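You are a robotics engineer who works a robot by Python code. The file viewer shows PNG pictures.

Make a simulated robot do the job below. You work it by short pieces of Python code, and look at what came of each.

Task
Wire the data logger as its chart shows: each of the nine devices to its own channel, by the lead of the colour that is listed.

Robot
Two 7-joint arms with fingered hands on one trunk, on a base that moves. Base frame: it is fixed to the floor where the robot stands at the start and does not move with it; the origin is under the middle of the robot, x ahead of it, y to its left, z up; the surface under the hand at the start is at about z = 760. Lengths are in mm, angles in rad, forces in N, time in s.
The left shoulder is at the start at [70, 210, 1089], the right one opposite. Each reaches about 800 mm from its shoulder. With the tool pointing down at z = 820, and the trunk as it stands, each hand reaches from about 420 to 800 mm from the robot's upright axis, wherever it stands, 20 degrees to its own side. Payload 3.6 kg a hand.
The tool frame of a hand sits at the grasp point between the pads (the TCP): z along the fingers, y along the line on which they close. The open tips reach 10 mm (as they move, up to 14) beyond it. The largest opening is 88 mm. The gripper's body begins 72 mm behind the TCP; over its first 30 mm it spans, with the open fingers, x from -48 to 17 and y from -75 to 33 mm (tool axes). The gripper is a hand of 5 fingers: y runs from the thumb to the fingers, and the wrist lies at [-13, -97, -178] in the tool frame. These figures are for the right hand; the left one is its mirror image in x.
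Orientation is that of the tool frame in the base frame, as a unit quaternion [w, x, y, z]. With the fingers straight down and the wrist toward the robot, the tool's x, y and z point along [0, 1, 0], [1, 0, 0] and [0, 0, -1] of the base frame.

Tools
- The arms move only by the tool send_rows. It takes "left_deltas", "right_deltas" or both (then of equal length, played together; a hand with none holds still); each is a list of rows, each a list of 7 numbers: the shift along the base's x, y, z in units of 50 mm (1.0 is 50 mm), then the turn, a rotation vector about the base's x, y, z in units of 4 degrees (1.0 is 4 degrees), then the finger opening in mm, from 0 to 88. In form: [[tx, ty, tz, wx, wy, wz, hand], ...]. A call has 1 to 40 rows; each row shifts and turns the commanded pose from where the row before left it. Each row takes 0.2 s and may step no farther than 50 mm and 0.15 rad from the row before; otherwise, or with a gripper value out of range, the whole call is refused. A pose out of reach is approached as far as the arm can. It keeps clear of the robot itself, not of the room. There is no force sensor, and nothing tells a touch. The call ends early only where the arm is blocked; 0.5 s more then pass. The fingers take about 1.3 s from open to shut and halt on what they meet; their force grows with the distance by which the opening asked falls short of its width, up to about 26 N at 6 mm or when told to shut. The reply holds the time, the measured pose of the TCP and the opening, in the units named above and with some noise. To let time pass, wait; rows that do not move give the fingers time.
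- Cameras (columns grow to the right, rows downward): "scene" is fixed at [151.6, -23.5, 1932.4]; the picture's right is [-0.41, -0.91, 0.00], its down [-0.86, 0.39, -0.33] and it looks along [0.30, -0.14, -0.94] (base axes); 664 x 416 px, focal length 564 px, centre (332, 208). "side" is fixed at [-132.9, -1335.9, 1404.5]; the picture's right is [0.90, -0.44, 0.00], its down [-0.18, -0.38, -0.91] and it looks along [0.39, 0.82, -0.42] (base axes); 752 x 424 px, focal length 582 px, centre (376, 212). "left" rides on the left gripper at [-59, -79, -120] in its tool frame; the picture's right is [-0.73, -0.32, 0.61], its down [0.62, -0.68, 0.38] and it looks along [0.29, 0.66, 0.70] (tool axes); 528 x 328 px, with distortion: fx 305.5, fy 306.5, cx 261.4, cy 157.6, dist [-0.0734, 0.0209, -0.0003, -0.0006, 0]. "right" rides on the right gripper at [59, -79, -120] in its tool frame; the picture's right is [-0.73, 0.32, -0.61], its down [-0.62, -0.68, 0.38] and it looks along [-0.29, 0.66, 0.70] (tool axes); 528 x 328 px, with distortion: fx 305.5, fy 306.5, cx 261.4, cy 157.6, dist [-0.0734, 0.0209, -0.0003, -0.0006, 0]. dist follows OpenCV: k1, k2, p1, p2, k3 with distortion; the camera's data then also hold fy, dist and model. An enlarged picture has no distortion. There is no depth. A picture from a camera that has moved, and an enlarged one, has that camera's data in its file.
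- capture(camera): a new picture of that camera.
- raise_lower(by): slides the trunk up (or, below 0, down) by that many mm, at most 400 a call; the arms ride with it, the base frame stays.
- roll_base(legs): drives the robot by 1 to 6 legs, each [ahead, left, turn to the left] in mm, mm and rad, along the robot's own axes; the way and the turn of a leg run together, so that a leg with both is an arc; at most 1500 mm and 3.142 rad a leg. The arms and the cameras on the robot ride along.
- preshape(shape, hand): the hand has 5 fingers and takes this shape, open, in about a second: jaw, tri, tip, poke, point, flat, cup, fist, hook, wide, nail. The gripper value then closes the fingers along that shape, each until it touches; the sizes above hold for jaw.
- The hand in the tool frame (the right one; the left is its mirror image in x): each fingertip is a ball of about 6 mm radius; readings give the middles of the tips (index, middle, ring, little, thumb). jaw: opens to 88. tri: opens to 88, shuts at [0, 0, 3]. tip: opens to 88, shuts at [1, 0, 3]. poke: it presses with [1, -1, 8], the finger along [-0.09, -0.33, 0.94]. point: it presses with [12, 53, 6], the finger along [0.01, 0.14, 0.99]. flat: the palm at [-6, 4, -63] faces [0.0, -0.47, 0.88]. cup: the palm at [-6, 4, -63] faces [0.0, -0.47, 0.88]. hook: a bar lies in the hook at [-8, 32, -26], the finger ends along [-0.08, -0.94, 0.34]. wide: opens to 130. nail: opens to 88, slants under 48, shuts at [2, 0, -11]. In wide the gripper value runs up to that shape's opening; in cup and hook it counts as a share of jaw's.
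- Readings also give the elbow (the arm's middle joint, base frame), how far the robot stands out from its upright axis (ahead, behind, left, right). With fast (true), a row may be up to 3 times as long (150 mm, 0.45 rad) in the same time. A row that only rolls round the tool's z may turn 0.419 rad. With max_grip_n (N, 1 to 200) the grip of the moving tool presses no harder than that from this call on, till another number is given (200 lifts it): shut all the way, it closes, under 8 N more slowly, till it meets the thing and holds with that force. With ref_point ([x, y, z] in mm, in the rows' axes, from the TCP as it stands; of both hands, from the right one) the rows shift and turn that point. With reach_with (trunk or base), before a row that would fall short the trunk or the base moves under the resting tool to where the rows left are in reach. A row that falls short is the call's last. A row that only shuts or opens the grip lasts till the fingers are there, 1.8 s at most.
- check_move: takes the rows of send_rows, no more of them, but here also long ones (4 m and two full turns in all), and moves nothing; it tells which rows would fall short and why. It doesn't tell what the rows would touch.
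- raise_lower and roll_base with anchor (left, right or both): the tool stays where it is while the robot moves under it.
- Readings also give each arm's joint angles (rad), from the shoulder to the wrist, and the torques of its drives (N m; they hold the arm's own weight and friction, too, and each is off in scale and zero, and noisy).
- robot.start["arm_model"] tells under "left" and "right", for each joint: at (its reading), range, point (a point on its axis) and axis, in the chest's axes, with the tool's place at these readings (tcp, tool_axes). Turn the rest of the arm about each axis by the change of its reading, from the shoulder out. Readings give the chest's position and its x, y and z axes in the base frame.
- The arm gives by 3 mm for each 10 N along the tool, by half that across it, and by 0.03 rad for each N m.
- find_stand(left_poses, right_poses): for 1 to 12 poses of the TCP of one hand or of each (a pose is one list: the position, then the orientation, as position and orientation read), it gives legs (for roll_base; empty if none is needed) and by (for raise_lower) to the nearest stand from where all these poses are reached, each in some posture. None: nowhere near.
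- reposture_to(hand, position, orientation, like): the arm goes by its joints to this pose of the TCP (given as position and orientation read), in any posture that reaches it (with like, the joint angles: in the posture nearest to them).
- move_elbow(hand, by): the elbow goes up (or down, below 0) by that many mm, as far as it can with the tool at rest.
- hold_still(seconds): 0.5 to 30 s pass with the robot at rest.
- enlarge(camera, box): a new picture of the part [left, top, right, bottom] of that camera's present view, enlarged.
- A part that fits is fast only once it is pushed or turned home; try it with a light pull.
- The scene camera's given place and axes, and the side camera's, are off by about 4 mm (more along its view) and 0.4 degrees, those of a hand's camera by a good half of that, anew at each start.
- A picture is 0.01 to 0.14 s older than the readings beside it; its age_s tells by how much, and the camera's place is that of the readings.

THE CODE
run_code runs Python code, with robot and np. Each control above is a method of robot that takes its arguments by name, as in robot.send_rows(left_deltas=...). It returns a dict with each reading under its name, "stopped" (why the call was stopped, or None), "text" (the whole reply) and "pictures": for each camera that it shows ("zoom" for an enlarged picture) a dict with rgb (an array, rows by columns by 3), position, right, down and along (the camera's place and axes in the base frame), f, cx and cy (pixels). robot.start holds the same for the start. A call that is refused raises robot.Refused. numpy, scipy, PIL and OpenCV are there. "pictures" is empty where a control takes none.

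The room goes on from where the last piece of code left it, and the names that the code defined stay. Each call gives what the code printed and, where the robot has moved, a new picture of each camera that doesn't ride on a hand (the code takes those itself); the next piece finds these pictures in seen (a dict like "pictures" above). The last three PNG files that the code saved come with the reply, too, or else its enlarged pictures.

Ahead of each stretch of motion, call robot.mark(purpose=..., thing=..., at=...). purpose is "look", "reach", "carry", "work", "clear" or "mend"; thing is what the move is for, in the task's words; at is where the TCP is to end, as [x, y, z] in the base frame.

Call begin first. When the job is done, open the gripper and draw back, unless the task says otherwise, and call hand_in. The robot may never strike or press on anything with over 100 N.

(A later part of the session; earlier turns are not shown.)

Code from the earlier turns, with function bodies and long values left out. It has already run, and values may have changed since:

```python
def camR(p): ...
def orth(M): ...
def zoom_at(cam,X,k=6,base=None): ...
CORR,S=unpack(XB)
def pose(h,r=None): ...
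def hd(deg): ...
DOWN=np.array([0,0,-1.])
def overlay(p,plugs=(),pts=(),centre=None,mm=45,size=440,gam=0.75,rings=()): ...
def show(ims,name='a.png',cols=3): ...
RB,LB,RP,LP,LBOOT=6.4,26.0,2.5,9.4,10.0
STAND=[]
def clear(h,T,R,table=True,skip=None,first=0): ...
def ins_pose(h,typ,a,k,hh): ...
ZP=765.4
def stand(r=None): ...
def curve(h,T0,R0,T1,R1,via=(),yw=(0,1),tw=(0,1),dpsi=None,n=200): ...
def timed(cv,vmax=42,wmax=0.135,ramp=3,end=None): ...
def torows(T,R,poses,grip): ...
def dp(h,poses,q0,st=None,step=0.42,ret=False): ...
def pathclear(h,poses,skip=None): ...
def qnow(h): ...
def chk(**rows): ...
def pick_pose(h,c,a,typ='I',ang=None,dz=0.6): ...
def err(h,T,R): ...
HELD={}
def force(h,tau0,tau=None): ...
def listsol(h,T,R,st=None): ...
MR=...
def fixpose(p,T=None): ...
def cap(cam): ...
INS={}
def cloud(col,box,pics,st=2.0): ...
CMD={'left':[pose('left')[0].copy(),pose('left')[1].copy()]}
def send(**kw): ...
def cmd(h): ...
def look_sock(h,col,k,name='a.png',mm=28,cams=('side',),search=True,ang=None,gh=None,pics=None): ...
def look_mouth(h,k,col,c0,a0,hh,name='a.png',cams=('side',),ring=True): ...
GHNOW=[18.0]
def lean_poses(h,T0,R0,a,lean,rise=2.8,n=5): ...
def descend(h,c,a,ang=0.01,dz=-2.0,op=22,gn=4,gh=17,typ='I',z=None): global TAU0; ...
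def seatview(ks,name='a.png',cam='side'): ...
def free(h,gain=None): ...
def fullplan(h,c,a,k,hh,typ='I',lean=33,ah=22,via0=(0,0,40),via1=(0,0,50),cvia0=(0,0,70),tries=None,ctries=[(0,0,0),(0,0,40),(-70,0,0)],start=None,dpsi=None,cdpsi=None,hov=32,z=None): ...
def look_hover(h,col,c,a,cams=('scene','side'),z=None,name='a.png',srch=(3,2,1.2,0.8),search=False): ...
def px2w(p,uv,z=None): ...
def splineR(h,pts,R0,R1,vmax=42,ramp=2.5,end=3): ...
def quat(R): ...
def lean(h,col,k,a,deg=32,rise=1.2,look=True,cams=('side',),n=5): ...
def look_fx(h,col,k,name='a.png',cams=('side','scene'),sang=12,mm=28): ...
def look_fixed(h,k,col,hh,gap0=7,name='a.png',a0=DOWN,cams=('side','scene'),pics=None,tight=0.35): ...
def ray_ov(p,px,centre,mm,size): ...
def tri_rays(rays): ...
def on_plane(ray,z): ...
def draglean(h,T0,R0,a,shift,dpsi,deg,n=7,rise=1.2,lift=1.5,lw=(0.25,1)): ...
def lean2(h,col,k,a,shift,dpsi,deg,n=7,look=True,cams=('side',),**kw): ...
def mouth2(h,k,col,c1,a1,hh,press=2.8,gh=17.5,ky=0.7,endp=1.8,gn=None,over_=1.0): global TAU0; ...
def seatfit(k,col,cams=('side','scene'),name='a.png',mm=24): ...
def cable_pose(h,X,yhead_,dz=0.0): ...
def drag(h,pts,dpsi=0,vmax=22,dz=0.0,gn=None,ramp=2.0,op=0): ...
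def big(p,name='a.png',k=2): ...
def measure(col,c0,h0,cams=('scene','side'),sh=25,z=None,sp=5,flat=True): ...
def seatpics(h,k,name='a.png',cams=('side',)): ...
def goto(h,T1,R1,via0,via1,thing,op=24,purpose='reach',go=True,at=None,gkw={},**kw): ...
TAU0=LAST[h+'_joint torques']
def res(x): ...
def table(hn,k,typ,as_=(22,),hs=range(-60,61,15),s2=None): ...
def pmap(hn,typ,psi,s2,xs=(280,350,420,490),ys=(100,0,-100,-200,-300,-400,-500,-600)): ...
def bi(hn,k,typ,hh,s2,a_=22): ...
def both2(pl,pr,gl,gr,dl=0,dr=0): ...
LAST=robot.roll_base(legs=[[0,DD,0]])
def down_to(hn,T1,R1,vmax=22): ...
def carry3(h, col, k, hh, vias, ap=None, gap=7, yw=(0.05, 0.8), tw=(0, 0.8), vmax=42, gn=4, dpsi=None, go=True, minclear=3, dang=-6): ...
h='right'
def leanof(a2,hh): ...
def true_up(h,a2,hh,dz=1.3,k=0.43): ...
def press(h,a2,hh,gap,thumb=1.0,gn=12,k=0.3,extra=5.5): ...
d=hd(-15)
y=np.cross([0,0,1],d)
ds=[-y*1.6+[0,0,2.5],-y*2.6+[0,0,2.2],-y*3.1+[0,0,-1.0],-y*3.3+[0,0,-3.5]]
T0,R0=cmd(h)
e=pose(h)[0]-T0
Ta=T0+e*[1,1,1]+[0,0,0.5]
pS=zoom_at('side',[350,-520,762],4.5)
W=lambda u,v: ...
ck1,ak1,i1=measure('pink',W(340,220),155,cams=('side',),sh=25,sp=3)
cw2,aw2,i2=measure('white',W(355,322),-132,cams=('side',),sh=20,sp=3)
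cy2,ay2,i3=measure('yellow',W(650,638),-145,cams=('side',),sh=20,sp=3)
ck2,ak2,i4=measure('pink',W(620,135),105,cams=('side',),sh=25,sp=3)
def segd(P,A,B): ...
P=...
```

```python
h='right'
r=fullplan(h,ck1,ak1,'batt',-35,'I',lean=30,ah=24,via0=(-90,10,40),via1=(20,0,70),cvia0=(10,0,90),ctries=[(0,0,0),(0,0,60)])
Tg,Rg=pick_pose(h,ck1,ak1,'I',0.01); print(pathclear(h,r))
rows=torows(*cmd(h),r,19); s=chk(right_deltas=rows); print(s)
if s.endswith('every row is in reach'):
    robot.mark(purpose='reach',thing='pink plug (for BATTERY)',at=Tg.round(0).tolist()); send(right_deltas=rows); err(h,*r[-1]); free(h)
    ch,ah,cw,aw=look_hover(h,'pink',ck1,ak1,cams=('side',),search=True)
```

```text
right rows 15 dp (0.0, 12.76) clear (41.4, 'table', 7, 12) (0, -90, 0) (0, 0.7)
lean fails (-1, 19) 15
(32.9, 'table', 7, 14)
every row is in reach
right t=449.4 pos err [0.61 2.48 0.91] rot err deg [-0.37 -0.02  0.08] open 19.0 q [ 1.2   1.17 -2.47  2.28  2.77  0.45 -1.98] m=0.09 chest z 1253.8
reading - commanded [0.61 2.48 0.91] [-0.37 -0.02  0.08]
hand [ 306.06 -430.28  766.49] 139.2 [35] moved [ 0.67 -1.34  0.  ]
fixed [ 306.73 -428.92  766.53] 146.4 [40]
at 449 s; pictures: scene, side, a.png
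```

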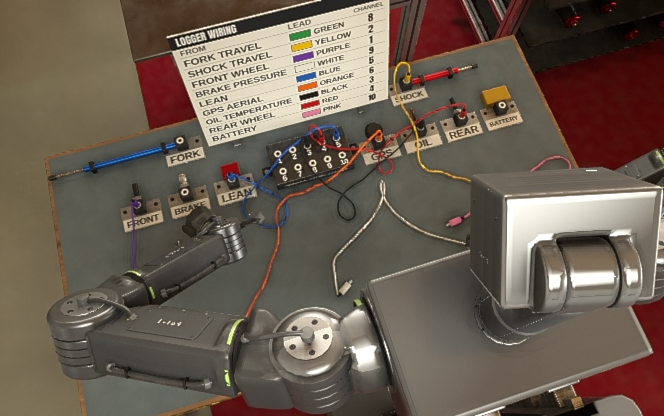

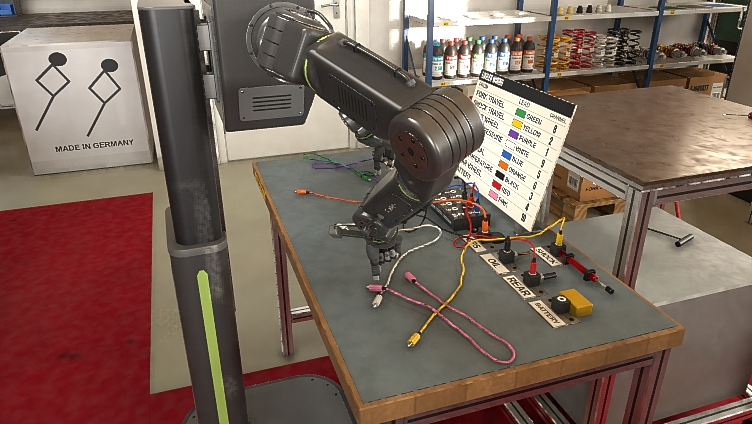

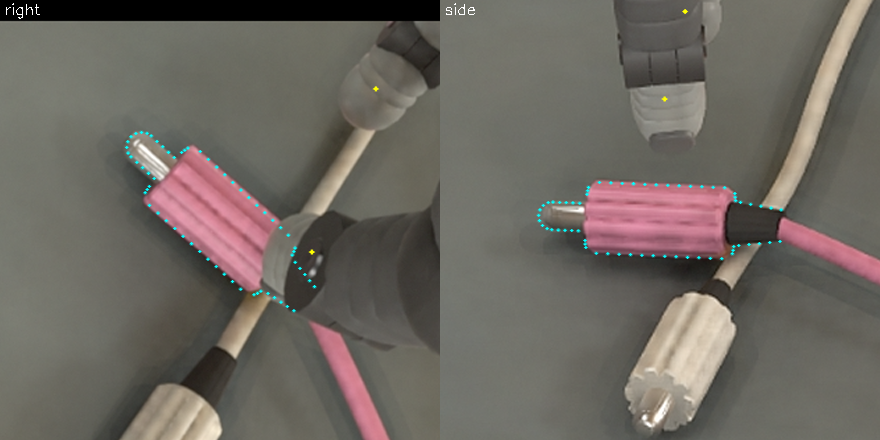

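```python
ck1=np.array([306.4,-429.4,ZP]); ak1=hd(143)
Tg,Rg=pick_pose(h,ck1,ak1,'I',0.01,dz=-1.5); lp=lean_poses(h,Tg,Rg,ak1,30,rise=1,n=5); Tv,Rv=ins_pose(h,'I',24,'batt',-35); Tv=Tv+[0,0,16]
p2=timed(curve(h,*lp[-1],Tv,Rv,via=[lp[-1][0]+[10,0,90],Tv+[-25,15,50]]),vmax=42,wmax=0.145,ramp=2.5)
al=[(Tg+[0,0,15],Rg),(Tg,Rg)]+lp+p2+[(Tv-[0,0,16],Rv)]
print(chk(right_deltas=torows(*cmd(h),al,10))); print(dp(h,al,qnow(h)))
for p in (al[1],lp[2],lp[-1],p2[4],p2[8],p2[-1]):
    print(p[0].round(0)); listsol(h,*p)
print(robot.start['arm_model']['right'].keys() if isinstance(robot.start['arm_model']['right'],dict) else '', [j['range'] for j in robot.start['arm_model']['right']['joints']] if 'joints' in robot.start['arm_model']['right'] else robot.start['arm_model']['right'].get('range'))
```

```text
every row is in reach
(0.16, 4.91)
[ 309. -432.  768.]
  0.34 [-0.62  0.88 -0.36  2.17 -2.4   0.64  2.62] [  36. -659. 1068.]
  0.34 [-0.73  0.46 -0.04  2.17 -2.3   0.95  2.19] [ -18. -559. 1025.]
  0.34 [-0.73  0.34  0.03  2.17 -2.31  1.05  2.09] [ -24. -526. 1015.]
  0.34 [-0.72  0.53 -0.08  2.17  0.84 -0.91 -0.9 ] [ -13. -575. 1031.]
  0.34 [-0.69  0.7  -0.2   2.17  0.81 -0.77 -0.73] [   7. -620. 1049.]
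  0.34 [-0.53  0.99 -0.5   2.17  0.66 -0.55 -0.35] [  60. -680. 1082.]
  0.34 [-0.31  1.13 -0.8   2.17  0.45 -0.45 -0.01] [ 101. -706. 1102.]
  0.34 [ 0.28  1.24 -1.49  2.17  0.02 -0.39  0.59] [ 163. -724. 1128.]
  0.33 [ 0.93  1.16 -2.24  2.17 -0.43 -0.44  1.21] [ 229. -724. 1151.]
  0.27 [-0.72  0.22  0.09  2.17  0.82 -1.14 -1.15] [ -25. -492. 1006.]
[ 310. -432.  769.]
  0.49 [-0.48  0.85 -0.32  2.02 -1.88  0.87  2.42] [  61. -657. 1052.]
  0.49 [-0.36  1.01 -0.53  2.02  1.31 -0.69 -0.65] [  91. -687. 1077.]
  0.49 [-0.12  1.14 -0.86  2.02  1.36 -0.52 -0.58] [ 127. -710. 1102.]
  0.49 [ 0.46  1.23 -1.56  2.02  1.38 -0.28 -0.45] [ 183. -725. 1134.]
  0.49 [-0.48  0.85 -0.32  2.02  1.26 -0.87 -0.72] [  61. -657. 1052.]
  0.46 [-0.22  1.1  -0.73  2.02 -1.8   0.58  2.54] [ 114. -703. 1093.]
  0.43 [-0.52  0.74 -0.21  2.02 -1.92  0.98  2.37] [  45. -632. 1036.]
  0.38 [-0.53  0.68 -0.16  2.02 -1.94  1.04  2.34] [  38. -619. 1028.]
  0.31 [ 0.46  1.23 -1.56  2.02 -1.76  0.28  2.69] [ 183. -725. 1134.]
  0.26 [-0.55  0.57 -0.07  2.02 -1.99  1.15  2.29] [  28. -591. 1014.]
[ 310. -433.  769.]
  0.63 [ 0.8   1.17 -1.93  1.89 -0.89  0.32  2.04] [ 224. -722. 1142.]
  0.63 [ 0.24  1.17 -1.23  1.89 -1.28  0.53  2.3 ] [ 169. -716. 1111.]
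  0.63 [-0.17  1.04 -0.7   1.89 -1.5   0.76  2.37] [ 121. -694. 1078.]
  0.63 [ 0.11  1.15 -1.08  1.89  1.8  -0.59 -0.81] [ 157. -712. 1103.]
  0.63 [-0.17  1.04 -0.7   1.89  1.65 -0.76 -0.77] [ 121. -694. 1078.]
  0.54 [-0.28  0.95 -0.52  1.89  1.56 -0.87 -0.77] [ 101. -678. 1061.]
  0.48 [ 0.93  1.14 -2.09  1.89 -0.72  0.28  1.9 ] [ 238. -721. 1149.]
  0.37 [-0.39  0.8  -0.31  1.89  1.45 -1.05 -0.78] [  76. -647. 1036.]
  0.31 [-0.41  0.75 -0.25  1.89 -1.72  1.1   2.35] [  69. -635. 1028.]
  0.22 [ 1.13  1.08 -2.35  1.89 -0.25  0.23  1.5 ] [ 266. -716. 1162.]
[ 390. -492.  836.]
  0.36 [-0.28  1.21 -0.43  2.16 -1.94  0.65  2.63] [ 118. -722. 1128.]
  0.36 [-0.44  0.92 -0.11  2.16 -1.98  0.94  2.46] [  76. -676. 1068.]
  0.36 [ 0.38  1.38 -1.21  2.16  1.15 -0.41 -0.32] [ 164. -740. 1176.]
  0.36 [-0.28  1.21 -0.43  2.16  1.2  -0.65 -0.51] [ 118. -722. 1128.]
  0.36 [-0.38  1.1  -0.27  2.16  1.19 -0.76 -0.58] [  99. -706. 1104.]
  0.36 [-0.45  0.8  -0.03  2.16  1.13 -1.05 -0.74] [  65. -652. 1045.]
  0.30 [-0.45  0.74  0.01  2.16  1.12 -1.11 -0.77] [  61. -639. 1034.]
  0.25 [-0.45  0.68  0.04  2.16 -2.04  1.17  2.34] [  58. -625. 1024.]
  0.18 [ 0.38  1.38 -1.21  2.16 -1.99  0.41  2.82] [ 164. -740. 1176.]
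  0.11 [ 0.71  1.39 -1.57  2.16 -2.02  0.36  2.89] [ 177. -742. 1188.]
[ 474. -559.  850.]
  0.40 [-0.4   0.98 -0.15  2.11 -2.39  0.61  2.46] [  88. -688. 1079.]
  0.40 [-0.42  0.69  0.06  2.11 -2.31  0.84  2.13] [  66. -628. 1022.]
  0.40 [-0.4   0.51  0.15  2.11 -2.31  0.97  1.97] [  64. -585.  994.]
  0.40 [-0.05  1.31 -0.69  2.11  0.36 -0.41 -0.03] [ 142. -733. 1153.]
  0.40 [-0.42  0.86 -0.06  2.11  0.8  -0.7  -0.83] [  76. -666. 1055.]
  0.40 [-0.41  0.63  0.09  2.11  0.84 -0.88 -1.06] [  65. -614. 1012.]
  0.40 [-0.35  1.1  -0.26  2.11  0.66 -0.53 -0.51] [ 103. -707. 1103.]
  0.40 [-0.25  1.21 -0.42  2.11  0.54 -0.46 -0.29] [ 121. -722. 1128.]
  0.37 [ 1.3   1.36 -2.2   2.11 -0.24 -0.39  0.79] [ 203. -743. 1211.]
  0.30 [-0.36  0.33  0.25  2.11 -2.33  1.11  1.83] [  72. -540.  971.]
[ 589. -648.  822.]
  0.96 [ 0.21  1.05 -0.94  1.55  1.8   0.38 -2.03] [ 181. -699. 1084.]
  0.96 [-0.16  0.59 -0.09  1.55 -1.75  0.17  0.98] [ 127. -607.  992.]
  0.96 [ 0.08  0.98 -0.72  1.55 -1.38 -0.28  1.05] [ 165. -688. 1066.]
  0.96 [-0.08  0.82 -0.39  1.55 -1.33 -0.08  0.81] [ 141. -657. 1031.]
  0.94 [ 0.14  1.01 -0.82  1.55  1.78  0.33 -2.06] [ 173. -694. 1075.]
  0.91 [ 0.08  0.98 -0.72  1.55  1.77  0.28 -2.09] [ 165. -688. 1066.]
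  0.89 [ 0.48  1.11 -1.33  1.55  1.87  0.52 -1.94] [ 209. -711. 1110.]
  0.84 [ 0.59  1.11 -1.48  1.55  1.89  0.57 -1.91] [ 219. -713. 1118.]
  0.80 [ 0.7   1.12 -1.62  1.55 -1.23 -0.62  1.26] [ 229. -714. 1126.]
  0.76 [-0.16  0.49  0.02  1.55  1.38 -0.27 -2.25] [ 126. -584.  979.]
dict_keys(['at', 'range', 'point', 'axis', 'slides', 'tcp', 'tool_axes']) [[-1.15192, 2.96706], [-0.40143, 2.56563], [-2.56563, 2.56563], [0.03491, 2.51327], [-2.86234, 2.86234], [-1.41372, 1.41372], [-3.00197, 3.00197]]
at 449 s; pictures: scene, side
```

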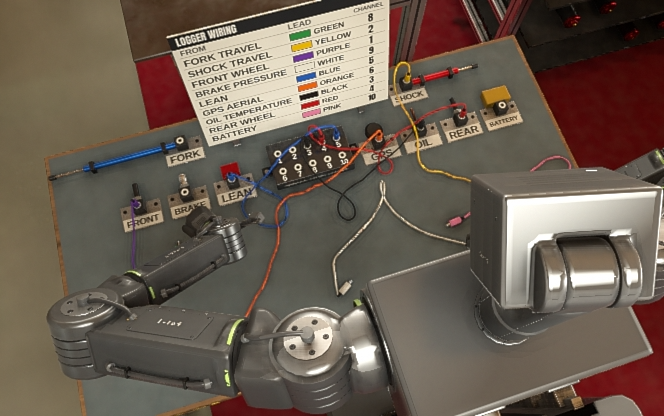

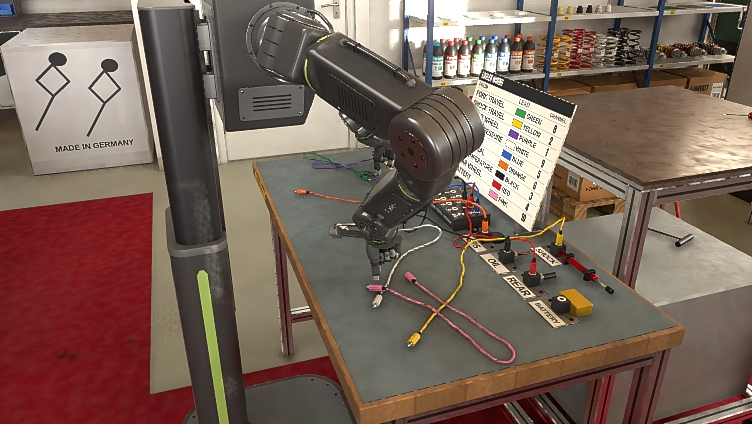

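```python
descend(h,ck1,ak1,op=18,gh=17,typ='I',dz=-1.3)
r=lean(h,'pink','batt',ak1,29)
if abs(r[2])<2.2 and carry3(h,'pink','batt',-35,lambda T0,Tv:[T0+[10,10,95],Tv+[-25,18,55]],ap=23,yw=(0,1),tw=(0,0.9),dang=-10):
    c1,a1=look_sock(h,'pink','batt',mm=30,search=True,cams=('side',))
```

```text
right t=451.4 pos err [-0.11  2.85  2.81] rot err deg [ 0.36 -0.01  0.38] open 0.0 q [ 1.01  1.13 -2.35  2.17  2.63  0.47 -1.82] m=0.22 chest z 1254.2
F [-3.57 -4.68 -4.74] [-0.8, 11.0, 4.2] [-0.3, -11.2, 4.2]
right t=453.4 pos err [2.42 0.8  2.48] rot err deg [ 0.09 -0.12  0.24] open 2.4 q [ 1.05  1.11 -2.25  1.9   2.65 -0.22 -1.45] m=0.21 chest z 1254.3
F [-2.26 -3.53 -2.68] [1.7, 9.5, 4.6] [0.4, -9.6, 2.5]
in hand: outward -1.8, pinch above front 15.5, angle 15.7, tips apart 19.3, reading error [ 0.11  0.2  -0.36]
[20.4  4.4 15.8 -0.4  1.1] [32] pitch 13.2
15 (24.9, 'dev', 0, 12) every row is in reach
right t=457.7 pos err [-4.38 -0.44 -2.35] rot err deg [-0.02  0.09  0.08] open 2.2 q [ 0.68  1.1  -1.61  1.52 -1.26 -0.63  1.29] m=0.78 chest z 1253.8
reading - commanded [-4.38 -0.44 -2.35] [-0.02  0.09  0.08]
in hand: outward -0.8, pinch above front 15.6, angle 8.0, tips apart 19.3, reading error [ 0.03 -0.    0.  ]
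search [ 6.7 -3.2 15.6 -0.4  0.3] ring (array([ 3.02, -2.54]), 0.53) [36, 20] tip - socket [-4.47 -0.87  4.48] tilt 15.1 [-0.22  0.14 -0.97] skew -0.9
at 458 s; pictures: scene, side, a.png
```

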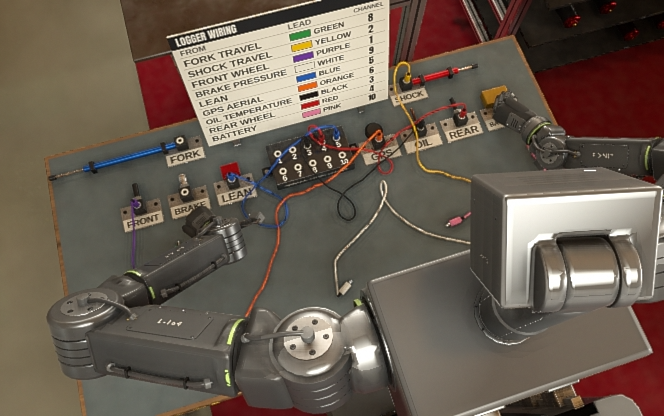

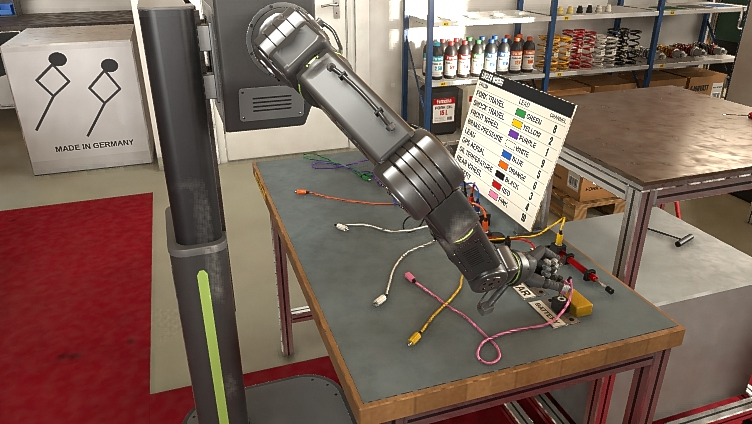

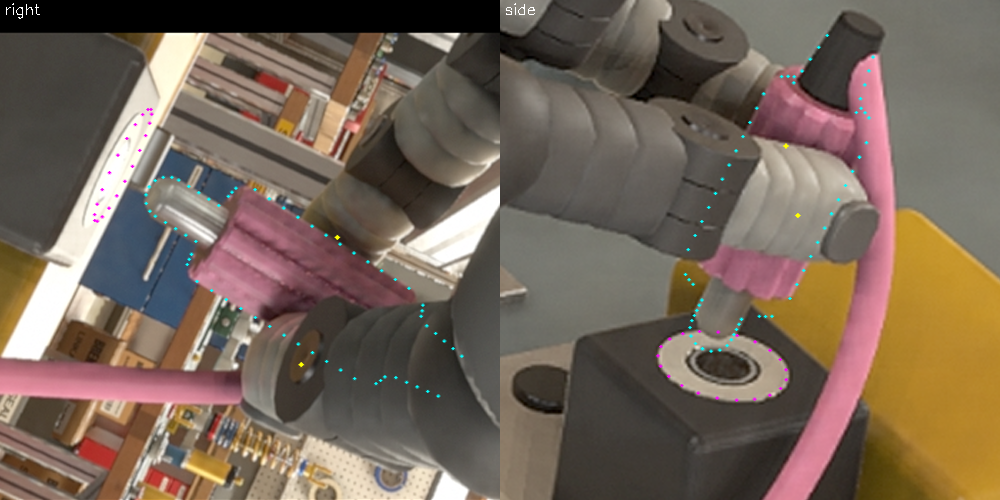

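```python
X=S['batt']+[0,0,12]; ph=zoom_at(h,X,3.5); ps_=zoom_at('side',X,10)
Rt=orth(camR(ph)).T@MR[h]; Tnow=ph['given']-Rt@np.array([59,-79,-120.]); print(Tnow,pose(h)[0],cmd(h)[0])
ph=fixpose(ph,Tnow); pp=[ph,ps_]
show([overlay(p,[],pts=[S['batt']],centre=X,mm=22,rings=[S['batt']],size=640,gam=1.3 if p['cam']==h else 0.8) for p in pp])
```

```text
[ 591.49 -650.34  819.42] [ 590.9 -652.   818.5] [ 594.18 -651.67  820.26]
at 458 s; pictures: a.png
```

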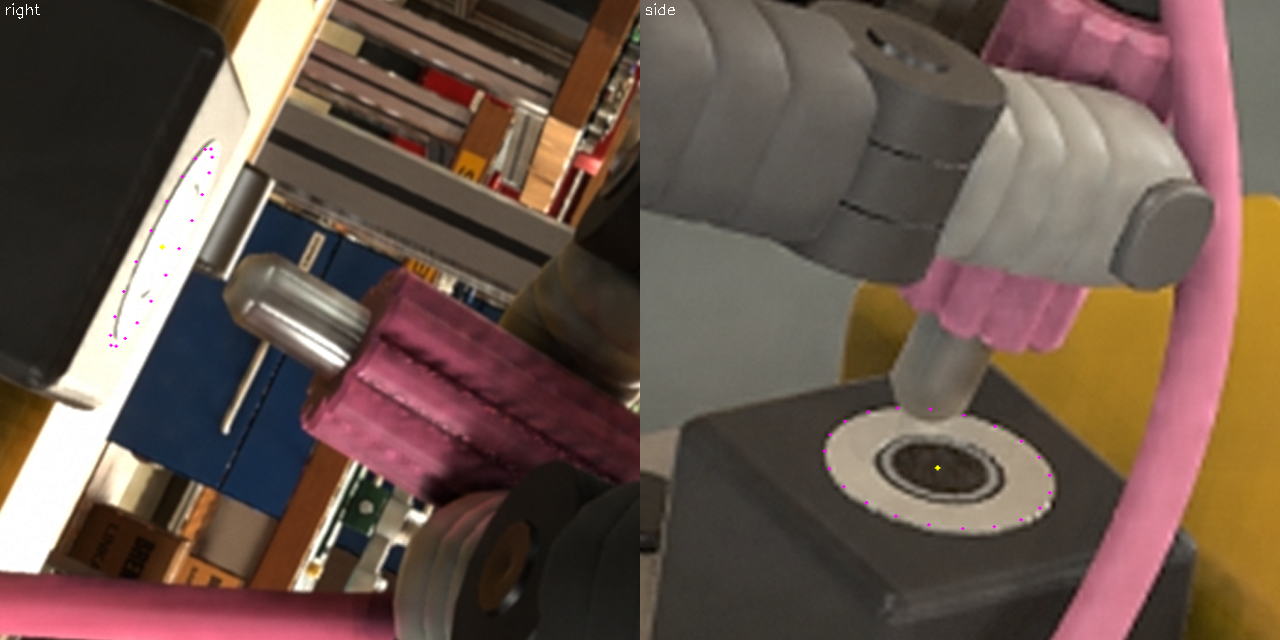

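```python
B,e=tri_rays([ray_ov(pp[0],(263-8,293+5),X,22,640),ray_ov(pp[1],(292-3,382-1),X,22,640)]); print(B-S['batt'],e)
a1=np.array([-0.23,0.14,-0.96]); a1/=np.linalg.norm(a1); c1=B-a1*(LB/2+LP-2.5)
if max(e)<0.8:
    mouth2(h,'batt','pink',c1,a1,-35,press=3.4,gh=15.6,ky=1.0,over_=1.1)
    GHNOW[0]=15.5; c2,a2=look_mouth(h,'batt','pink',S['batt']+[0,0,13+6.5],DOWN,-35,ring=False)
```

```text
[-2.24 -0.29  7.67] [0.16, 0.16]
moved [-3.45  3.79 -9.54] F [-0.71  0.22 -4.45] [1.7, 9.5, 4.6] [-2.0, -10.4, 3.3]
 [35, 30] gap 7.4 tip off (d,left) 0.5 0.8 lean (d,left) deg [6.4 4.2]
in hand: outward -2.4, pinch above front 16.1, angle 16.7, tips apart 20.3, reading error [ 3.51 -0.24  0.08]
at 460 s; pictures: scene, side, a.png
```

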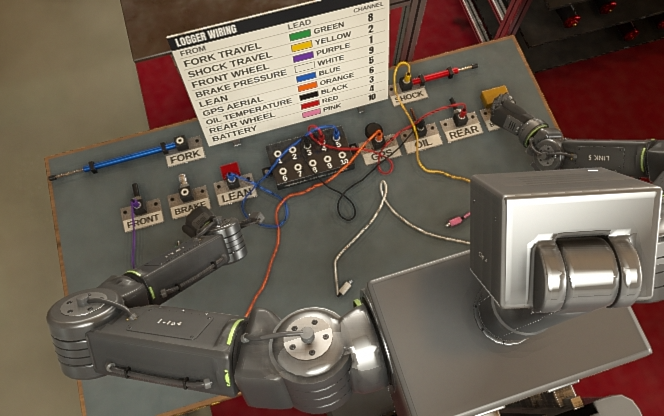

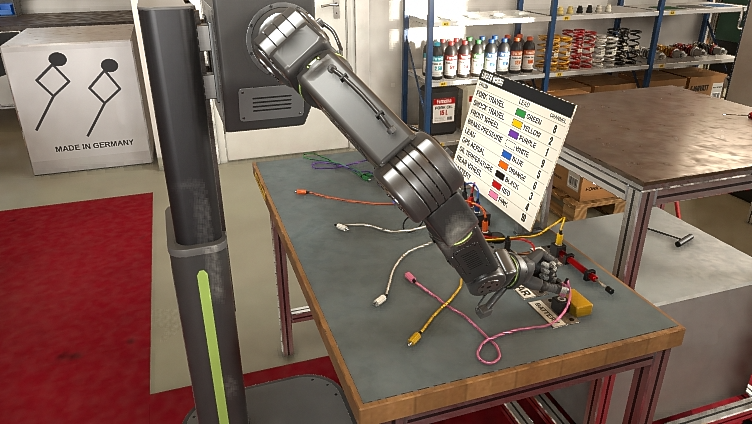

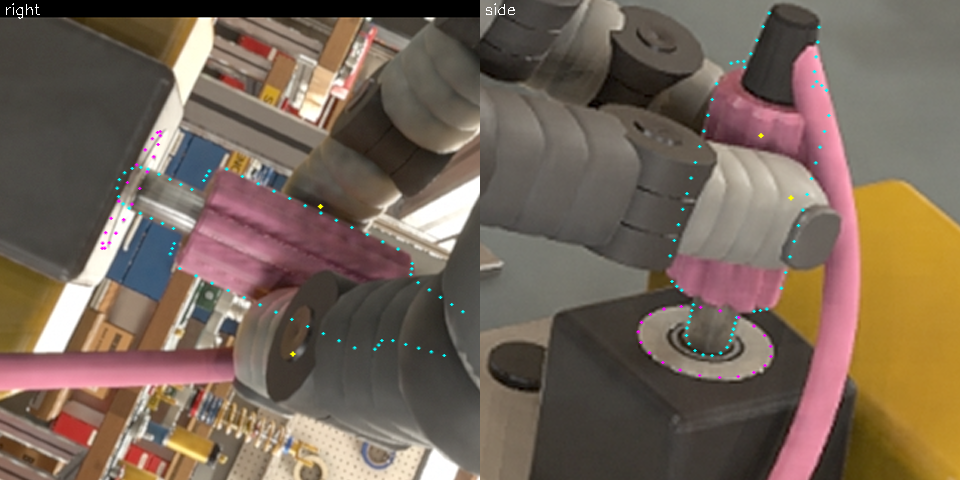

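```python
def press(h,a2,hh,gap,thumb=2.8,gn=12,k=0.33,extra=5.5,fwd=0.0):
    d=hd(hh); y=np.cross([0,0,1],d); ln=leanof(a2,hh); e=-(d*ln[0]+y*ln[1])*k; T0,R0=cmd(h); th=-R0[:,1]*[1,1,0]*thumb+d*fwd; D=gap+extra
    ds=[e+th*0.3+[0,0,-1.6],e+th*0.8+[0,0,-D*0.5],e+th+[0,0,-D*0.82],e+th+[0,0,-D]]
    send(**{h+'_deltas':torows(T0,R0,[(T0+x,R0) for x in ds],0)},max_grip_n=gn); print('F',force(h,TAU0),LAST[h+'_fingertips'][0],LAST[h+'_fingertips'][4],'reading - commanded',pose(h)[0]-CMD[h][0])
true_up(h,a2,-35,k=0.42)
c2,a2=look_mouth(h,'batt','pink',S['batt']+[0,0,13+6.5],DOWN,-35,ring=False,name='b.png')
if np.abs(leanof(a2,-35)).max()<3.8 and INS['gap']<7.8:
    press(h,a2,-35,INS['gap'],thumb=2.6,gn=11,extra=5.0,fwd=0.7); seatpics(h,'batt')
```

```text
[38, 35] gap 6.5 tip off (d,left) 0.3 0.4 lean (d,left) deg [0.8 2. ]
in hand: outward -1.6, pinch above front 15.4, angle 22.3, tips apart 21.7, reading error [ 2.12 -0.14  0.05]
F [-4.3  -2.4  -9.42] [0.3, 10.4, 4.6] [-5.9, -7.4, 1.8] reading - commanded [1.99 1.49 3.4 ]
at 461 s; pictures: scene, side, b.png, a.png
```

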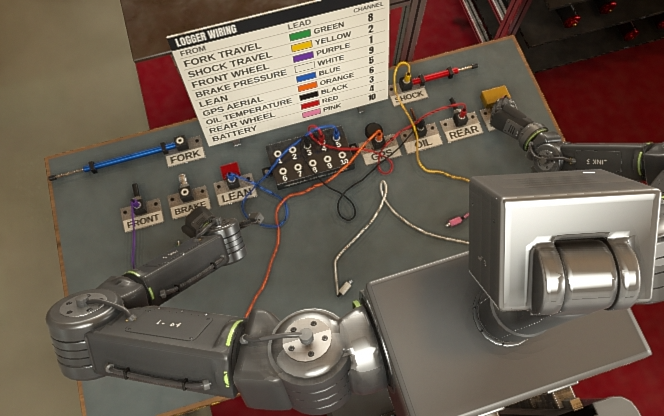

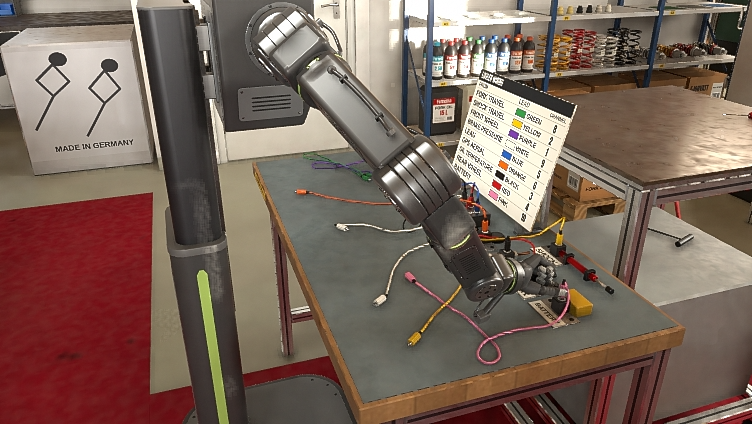

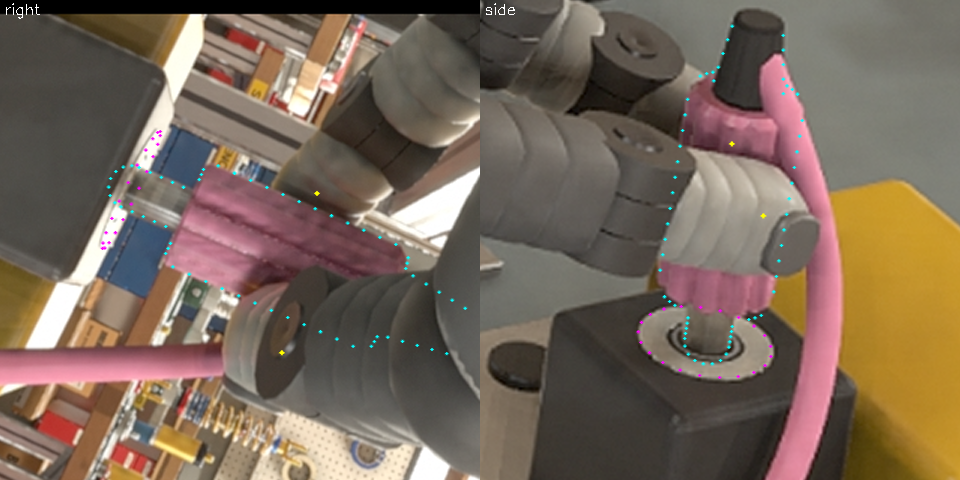

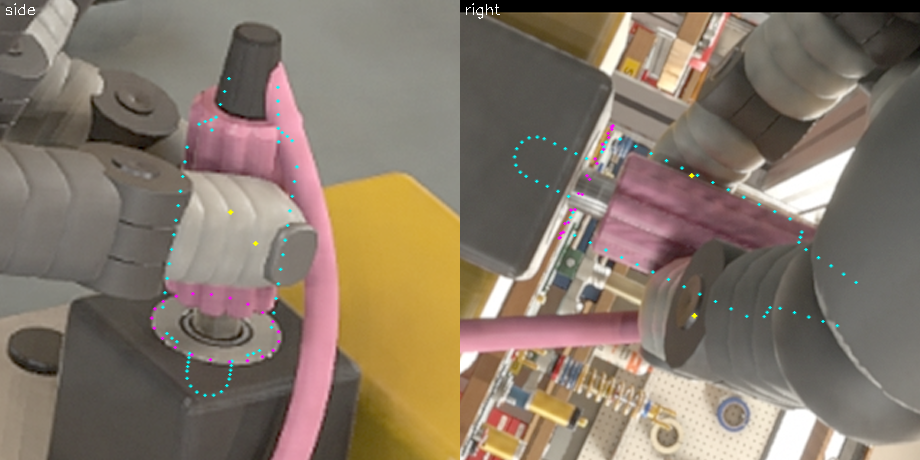

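```python
d=hd(-35); y=np.cross([0,0,1],d); T0,R0=cmd(h)
ds=[-y*1.8+[0,0,0.5],-y*2.4+[0,0,-2.0],-y*3.0+[0,0,-5.5],-y*3.2+[0,0,-8.0]]
send(right_deltas=torows(T0,R0,[(T0+x,R0) for x in ds],0),max_grip_n=15); print('F',force(h,TAU0),LAST[h+'_fingertips'][0],LAST[h+'_fingertips'][4],'reading - commanded',pose(h)[0]-CMD[h][0]); seatpics(h,'batt')
```

```text
F [ -5.24  -4.83 -14.93] [-0.3, 12.1, 5.2] [-7.2, -6.0, 2.1] reading - commanded [0.72 3.11 6.5 ]
at 463 s; pictures: scene, side, a.png
```

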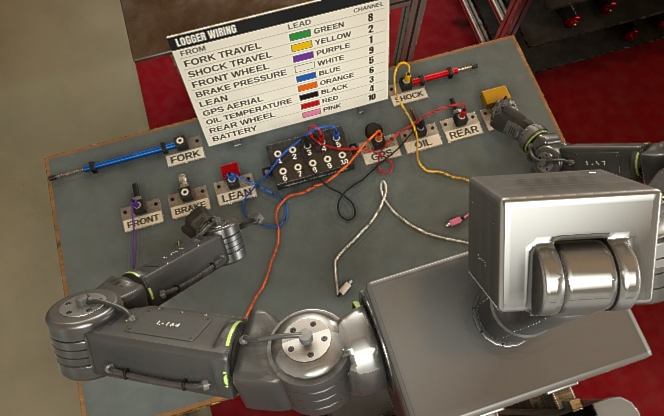

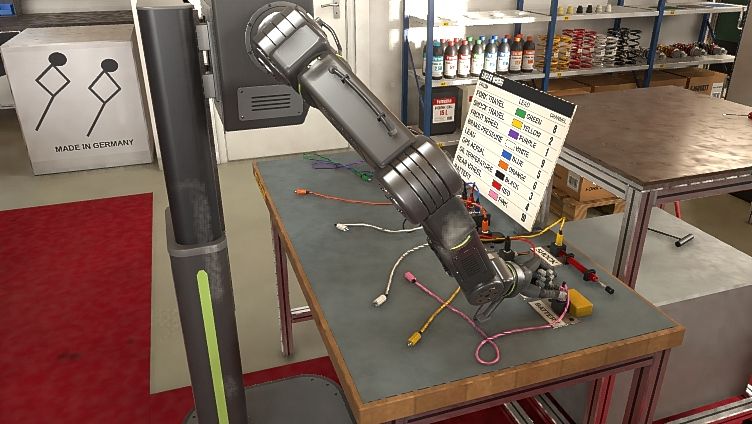

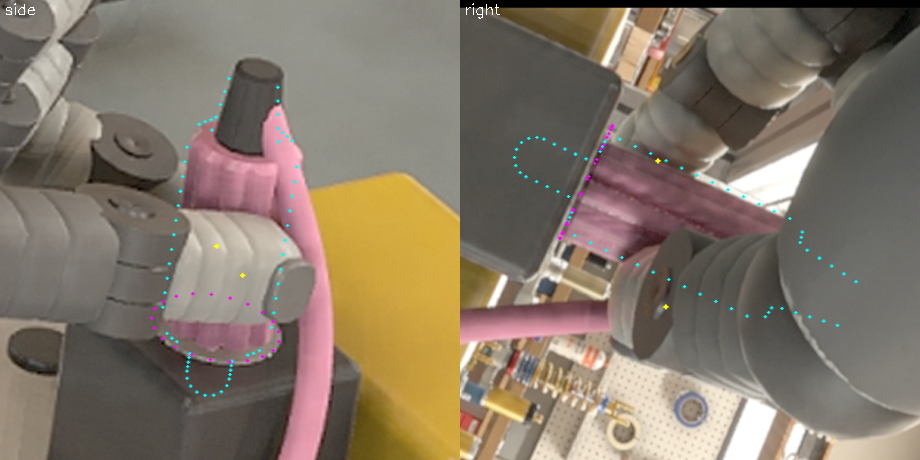

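```python
def release(h,k,hh,op=20,P=((8,3),(20,10),(34,24))):
    d=hd(hh); T0,R0=cmd(h); Ta=pose(h)[0]+[0,0,0.5]; Ps=[Ta,Ta]+[Ta-d*b+[0,0,u] for b,u in P]; print([clear(h,p,R0,skip=k)[0] for p in Ps])
    robot.mark(purpose='clear',thing='plug in '+(('channel '+k) if k.isdigit() else k.upper()),at=Ps[-1].round(0).tolist())
    send(**{h+'_deltas':torows(T0,R0,[(p,R0) for p in Ps],op)},max_grip_n=9); HELD.pop(h,None); free(h)
    if k not in STAND: STAND.append(k)
release(h,'batt',-35,op=21); seatfit('batt','pink',('side','scene','right')); seatview(['batt','rear'],'b.png')
```

```text
[0.9, 0.9, 3.9, 11.7, 30.2]
reading - commanded [-0.45 -0.8   1.  ] [ 0.03  0.32 -0.1 ]
batt [34, 20, 39] face-socket [0.15 0.33 0.36] top leans [-0.7  0.9]
at 464 s; pictures: scene, side, a.png, b.png
```

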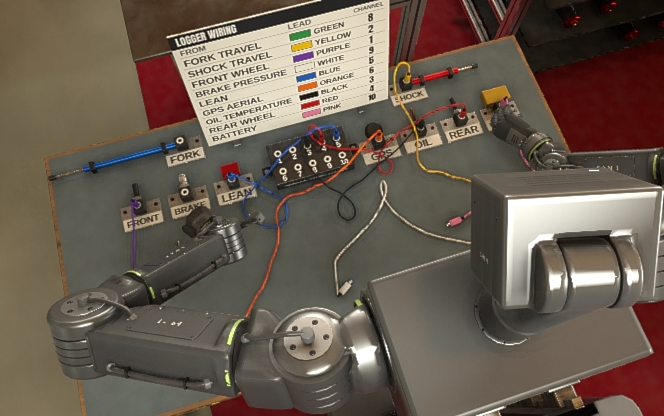

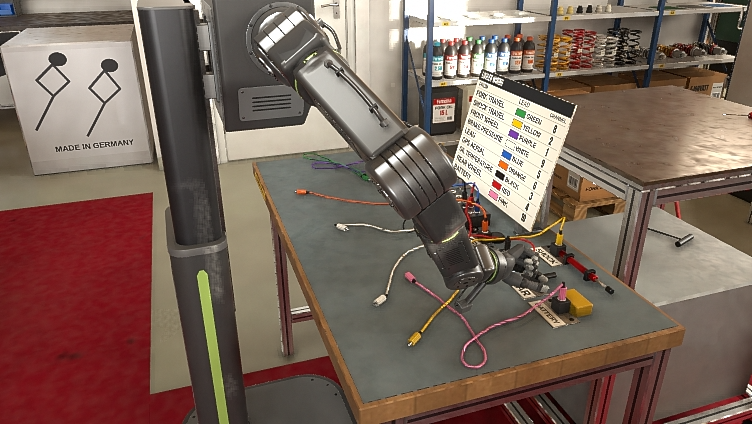

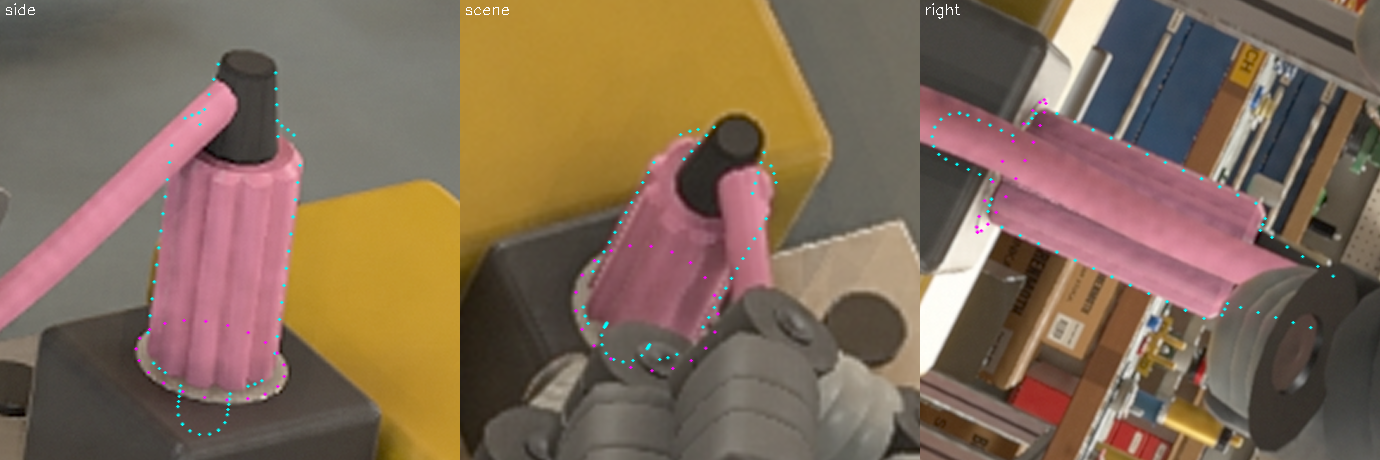

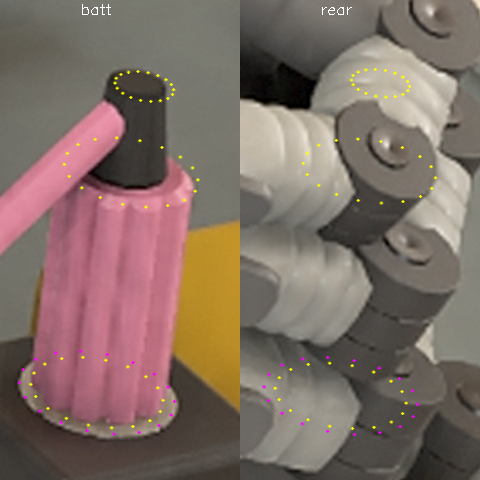

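```python
sd=cap('side'); ck2,ak2,i4=measure('pink',px2w(sd,(409,277)),90,cams=('side',),sh=25,sp=4)
X=np.array([615,-250,810.]); pa=zoom_at('scene',X,5); 
st=stand(); S0=list(STAND)
table('right','10','I',hs=range(-30,31,10)); STAND.append('10'); table('right','9','I',hs=range(-30,31,10)); STAND.append('9'); table('right','2','I',hs=range(-30,11,5)); table('left','8','I',hs=range(-30,31,10)); STAND[:]=S0
pb=zoom_at('side',X,7)
pts=[S[k]+[0,0,z] for k in ('9','10') for z in (0,20,40,60)]
show([overlay(p,[],pts=pts,centre=X,mm=85,size=690,gam=0.65) for p in (pa,pb)],'b.png'); show(i4)
r=fullplan(h,ck2,ak2,'10',-5,'I',lean=31,ah=24,via0=(-70,0,50),via1=(0,-10,70),cvia0=(10,0,110),ctries=[(0,0,0),(0,0,60)])
```

```text
pink [ 389.69 -423.79  766.49] 89.4 [55]
right 10 I 22 [(-30, 0.6, 10), (-20, 0.72, 10), (-10, 0.81, 10), (0, 0.87, 10), (10, 0.91, 10), (20, 0.91, 10), (30, 0.89, 10)]
right 9 I 22 [(-30, 0.52, 10), (-20, 0.64, 7), (-10, 0.72, 4), (0, 0.78, 1), (10, 0.82, -4), (20, 0.83, -8), (30, 0.81, -8)]
right 2 I 22 [(-30, 0.26, 10), (-25, 0.31, 9), (-20, 0.37, 7), (-15, 0.41, 6), (-10, 0.45, 4), (-5, 0.49, 3), (0, 0.51, 1), (5, 0.53, -2), (10, 0.55, -4)]
left 8 I 22 [(-30, 1.04, 9), (-20, 0.99, 9), (-10, 0.92, 6), (0, 0.88, 2), (10, 0.87, -2), (20, 0.79, -6), (30, 0.66, -7)]
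right rows 14 dp (0.14, 2.65) clear (41.9, 'table', 7, 11) (0, 0, -60) (0, 1)
pick q [  -0.42    0.65   -0.55    2.17   -0.19   -0.97    0.82   58.43 -604.58 1007.7     0.34] lean q [  -0.39    0.94   -0.56    2.01    0.36   -0.33    0.95   80.58 -672.9  1061.22    0.5 ]
right rows 19 dp (0.24, 2.44) clear (33.6, 'table', 7, 0) (0, 0, 0) (0, 1)
end clear (9.5, 'logger', 0) 22 every row is in reach
at 464 s; pictures: scene, side, b.png, a.png
```

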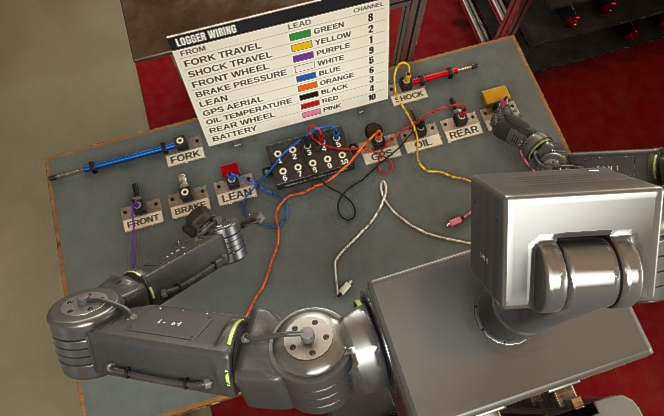

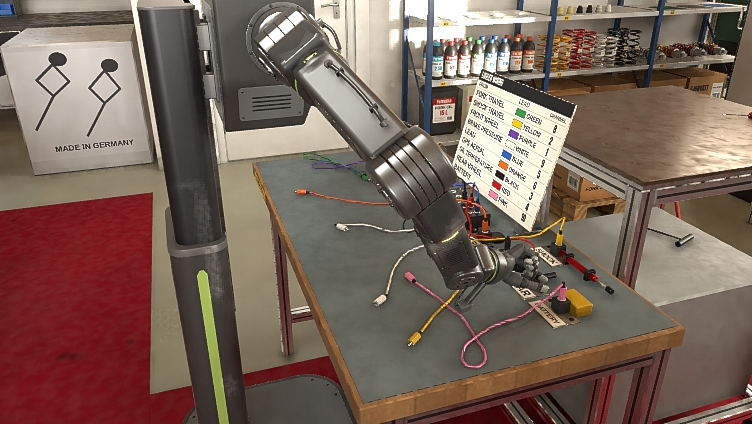

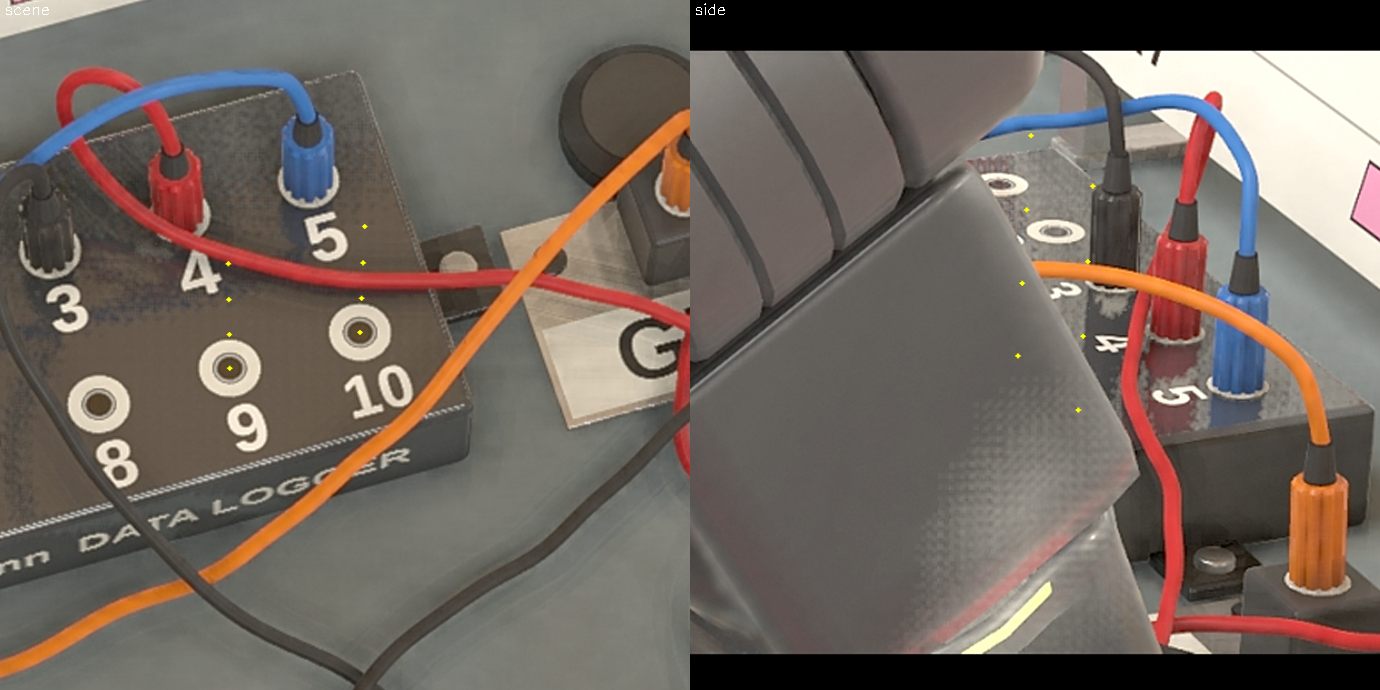

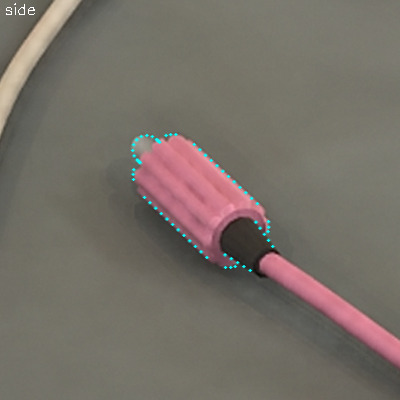

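```python
g=cloud('orange',(560,640,-340,-200,770,860),[[pa],[pb]],st=1.5)
for y0 in range(-330,-240,15):
    m=g[(g[:,1]>y0)&(g[:,1]<=y0+15)]
    if len(m): print(y0,'x',m[:,0].min(),m[:,0].max(),'z',m[:,2].min(),m[:,2].max())
Tg,Rg=pick_pose(h,ck2,ak2,'I',0.01); print(pathclear(h,r))
rows=torows(*cmd(h),r,21); s=chk(right_deltas=rows); print(s)
if s.endswith('every row is in reach'):
    robot.mark(purpose='reach',thing='pink plug (for channel 10)',at=Tg.round(0).tolist()); send(right_deltas=rows); err(h,*r[-1]); free(h)
    ch,ah,cw,aw=look_hover(h,'pink',ck2,ak2,cams=('side',),search=True)
```

```text
-330 x 594.5 639.5 z 770.0 858.5
-315 x 578.0 626.0 z 770.0 858.5
-300 x 581.0 635.0 z 774.5 858.5
-285 x 591.5 639.5 z 779.0 849.5
-270 x 608.0 639.5 z 788.0 840.5
-255 x 624.5 639.5 z 819.5 831.5
(31.8, 'plug batt', 0, 0)
every row is in reach
right t=467.4 pos err [ 0.85 -0.31  3.21] rot err deg [-0.17  0.   -0.09] open 20.4 q [ 0.43  1.03 -1.54  2.29 -0.2  -1.2   1.54] m=0.22 chest z 1253.1
reading - commanded [ 0.85 -0.31  3.21] [-0.17  0.   -0.09]
hand [ 389.02 -423.56  766.49] 90.5 [42] moved [ 0.59 -0.65  0.  ]
fixed [ 389.55 -423.98  766.52] 89.6 [57]
at 467 s; pictures: scene, side, a.png
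```

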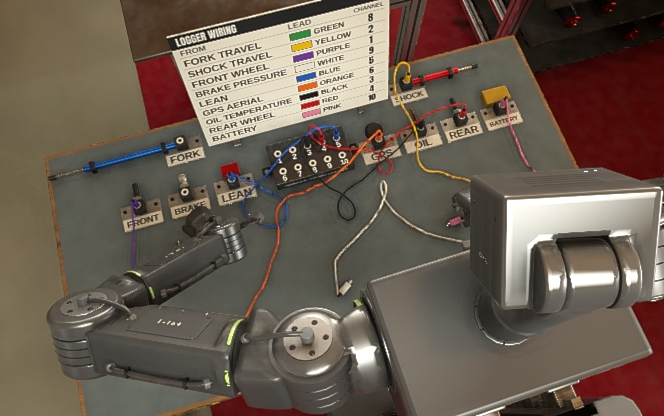

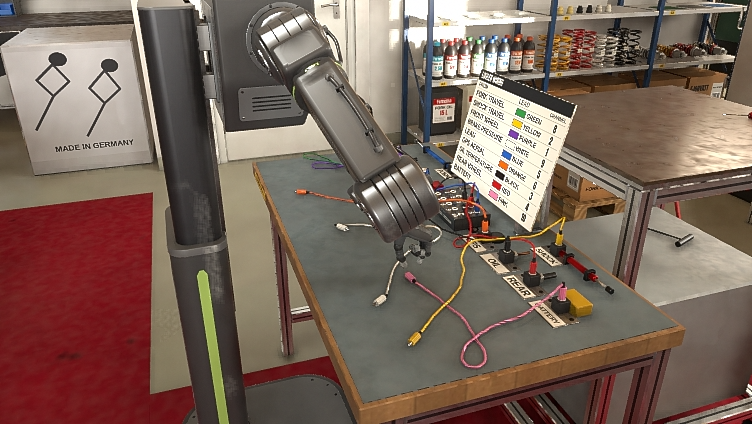

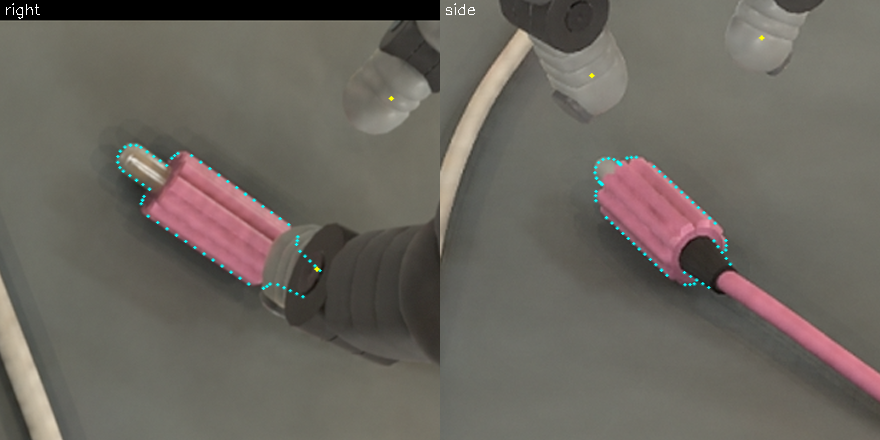

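```python
c=np.array([389.3,-423.8,ZP]); a=hd(90)
descend(h,c,a,op=21,gh=19,typ='I',dz=-1.7)
r=lean(h,'pink','10',a,31)
if abs(r[2])<2.2 and carry3(h,'pink','10',-5,lambda T0,Tv:[T0+[30,20,110],Tv+[-25,45,110],Tv+[0,8,70]],ap=24,yw=(0,0.9),tw=(0,0.85),dang=-10):
    c1,a1=look_sock(h,'pink','10',mm=30,search=True,cams=('side',))
```

```text
right t=469.4 pos err [0.6  1.9  4.41] rot err deg [-0.01 -0.49 -0.16] open 1.8 q [ 0.39  0.99 -1.54  2.16 -0.27 -1.11  1.57] m=0.30 chest z 1254.1
F [-4.32 -0.93 -9.72] [-0.7, 12.7, 3.6] [0.1, -10.5, 2.5]
right t=471.0 pos err [ 1.7  -0.62  2.26] rot err deg [-0.17 -0.13 -0.12] open 0.0 q [ 0.21  1.16 -1.33  1.99 -0.56 -0.35  2.15] m=0.52 chest z 1254.3
F [-7.81 -5.75 -1.91] [0.7, 10.3, 4.6] [1.4, -9.7, 3.2]
in hand: outward 0.0, pinch above front 18.8, angle 24.2, tips apart 20.1, reading error [-0.08 -0.02  0.14]
[24.7 -4.3 18.9 -0.   0.3] [43] pitch 6.6
20 (29.0, 'logger', 0, 17) every row is in reach
right t=475.6 pos err [ 1.92  2.77 -2.7 ] rot err deg [-0.06  0.02  0.04] open 0.0 q [ 1.07  0.38 -2.09  1.56 -0.77 -0.76  0.84] m=0.48 chest z 1252.7
reading - commanded [ 1.92  2.77 -2.7 ] [-0.06  0.02  0.04]
in hand: outward -0.9, pinch above front 19.1, angle 2.4, tips apart 18.9, reading error [ 1.39  0.35 -0.74]
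search [ 4.2  1.3 18.7 -0.7  0.4] ring (array([0.78, 0.02]), 0.82) [23, 36] tip - socket [-2.13  3.16  5.22] tilt 21.7 [-0.37  0.05 -0.93] skew 1.3
at 476 s; pictures: scene, side, a.png
```

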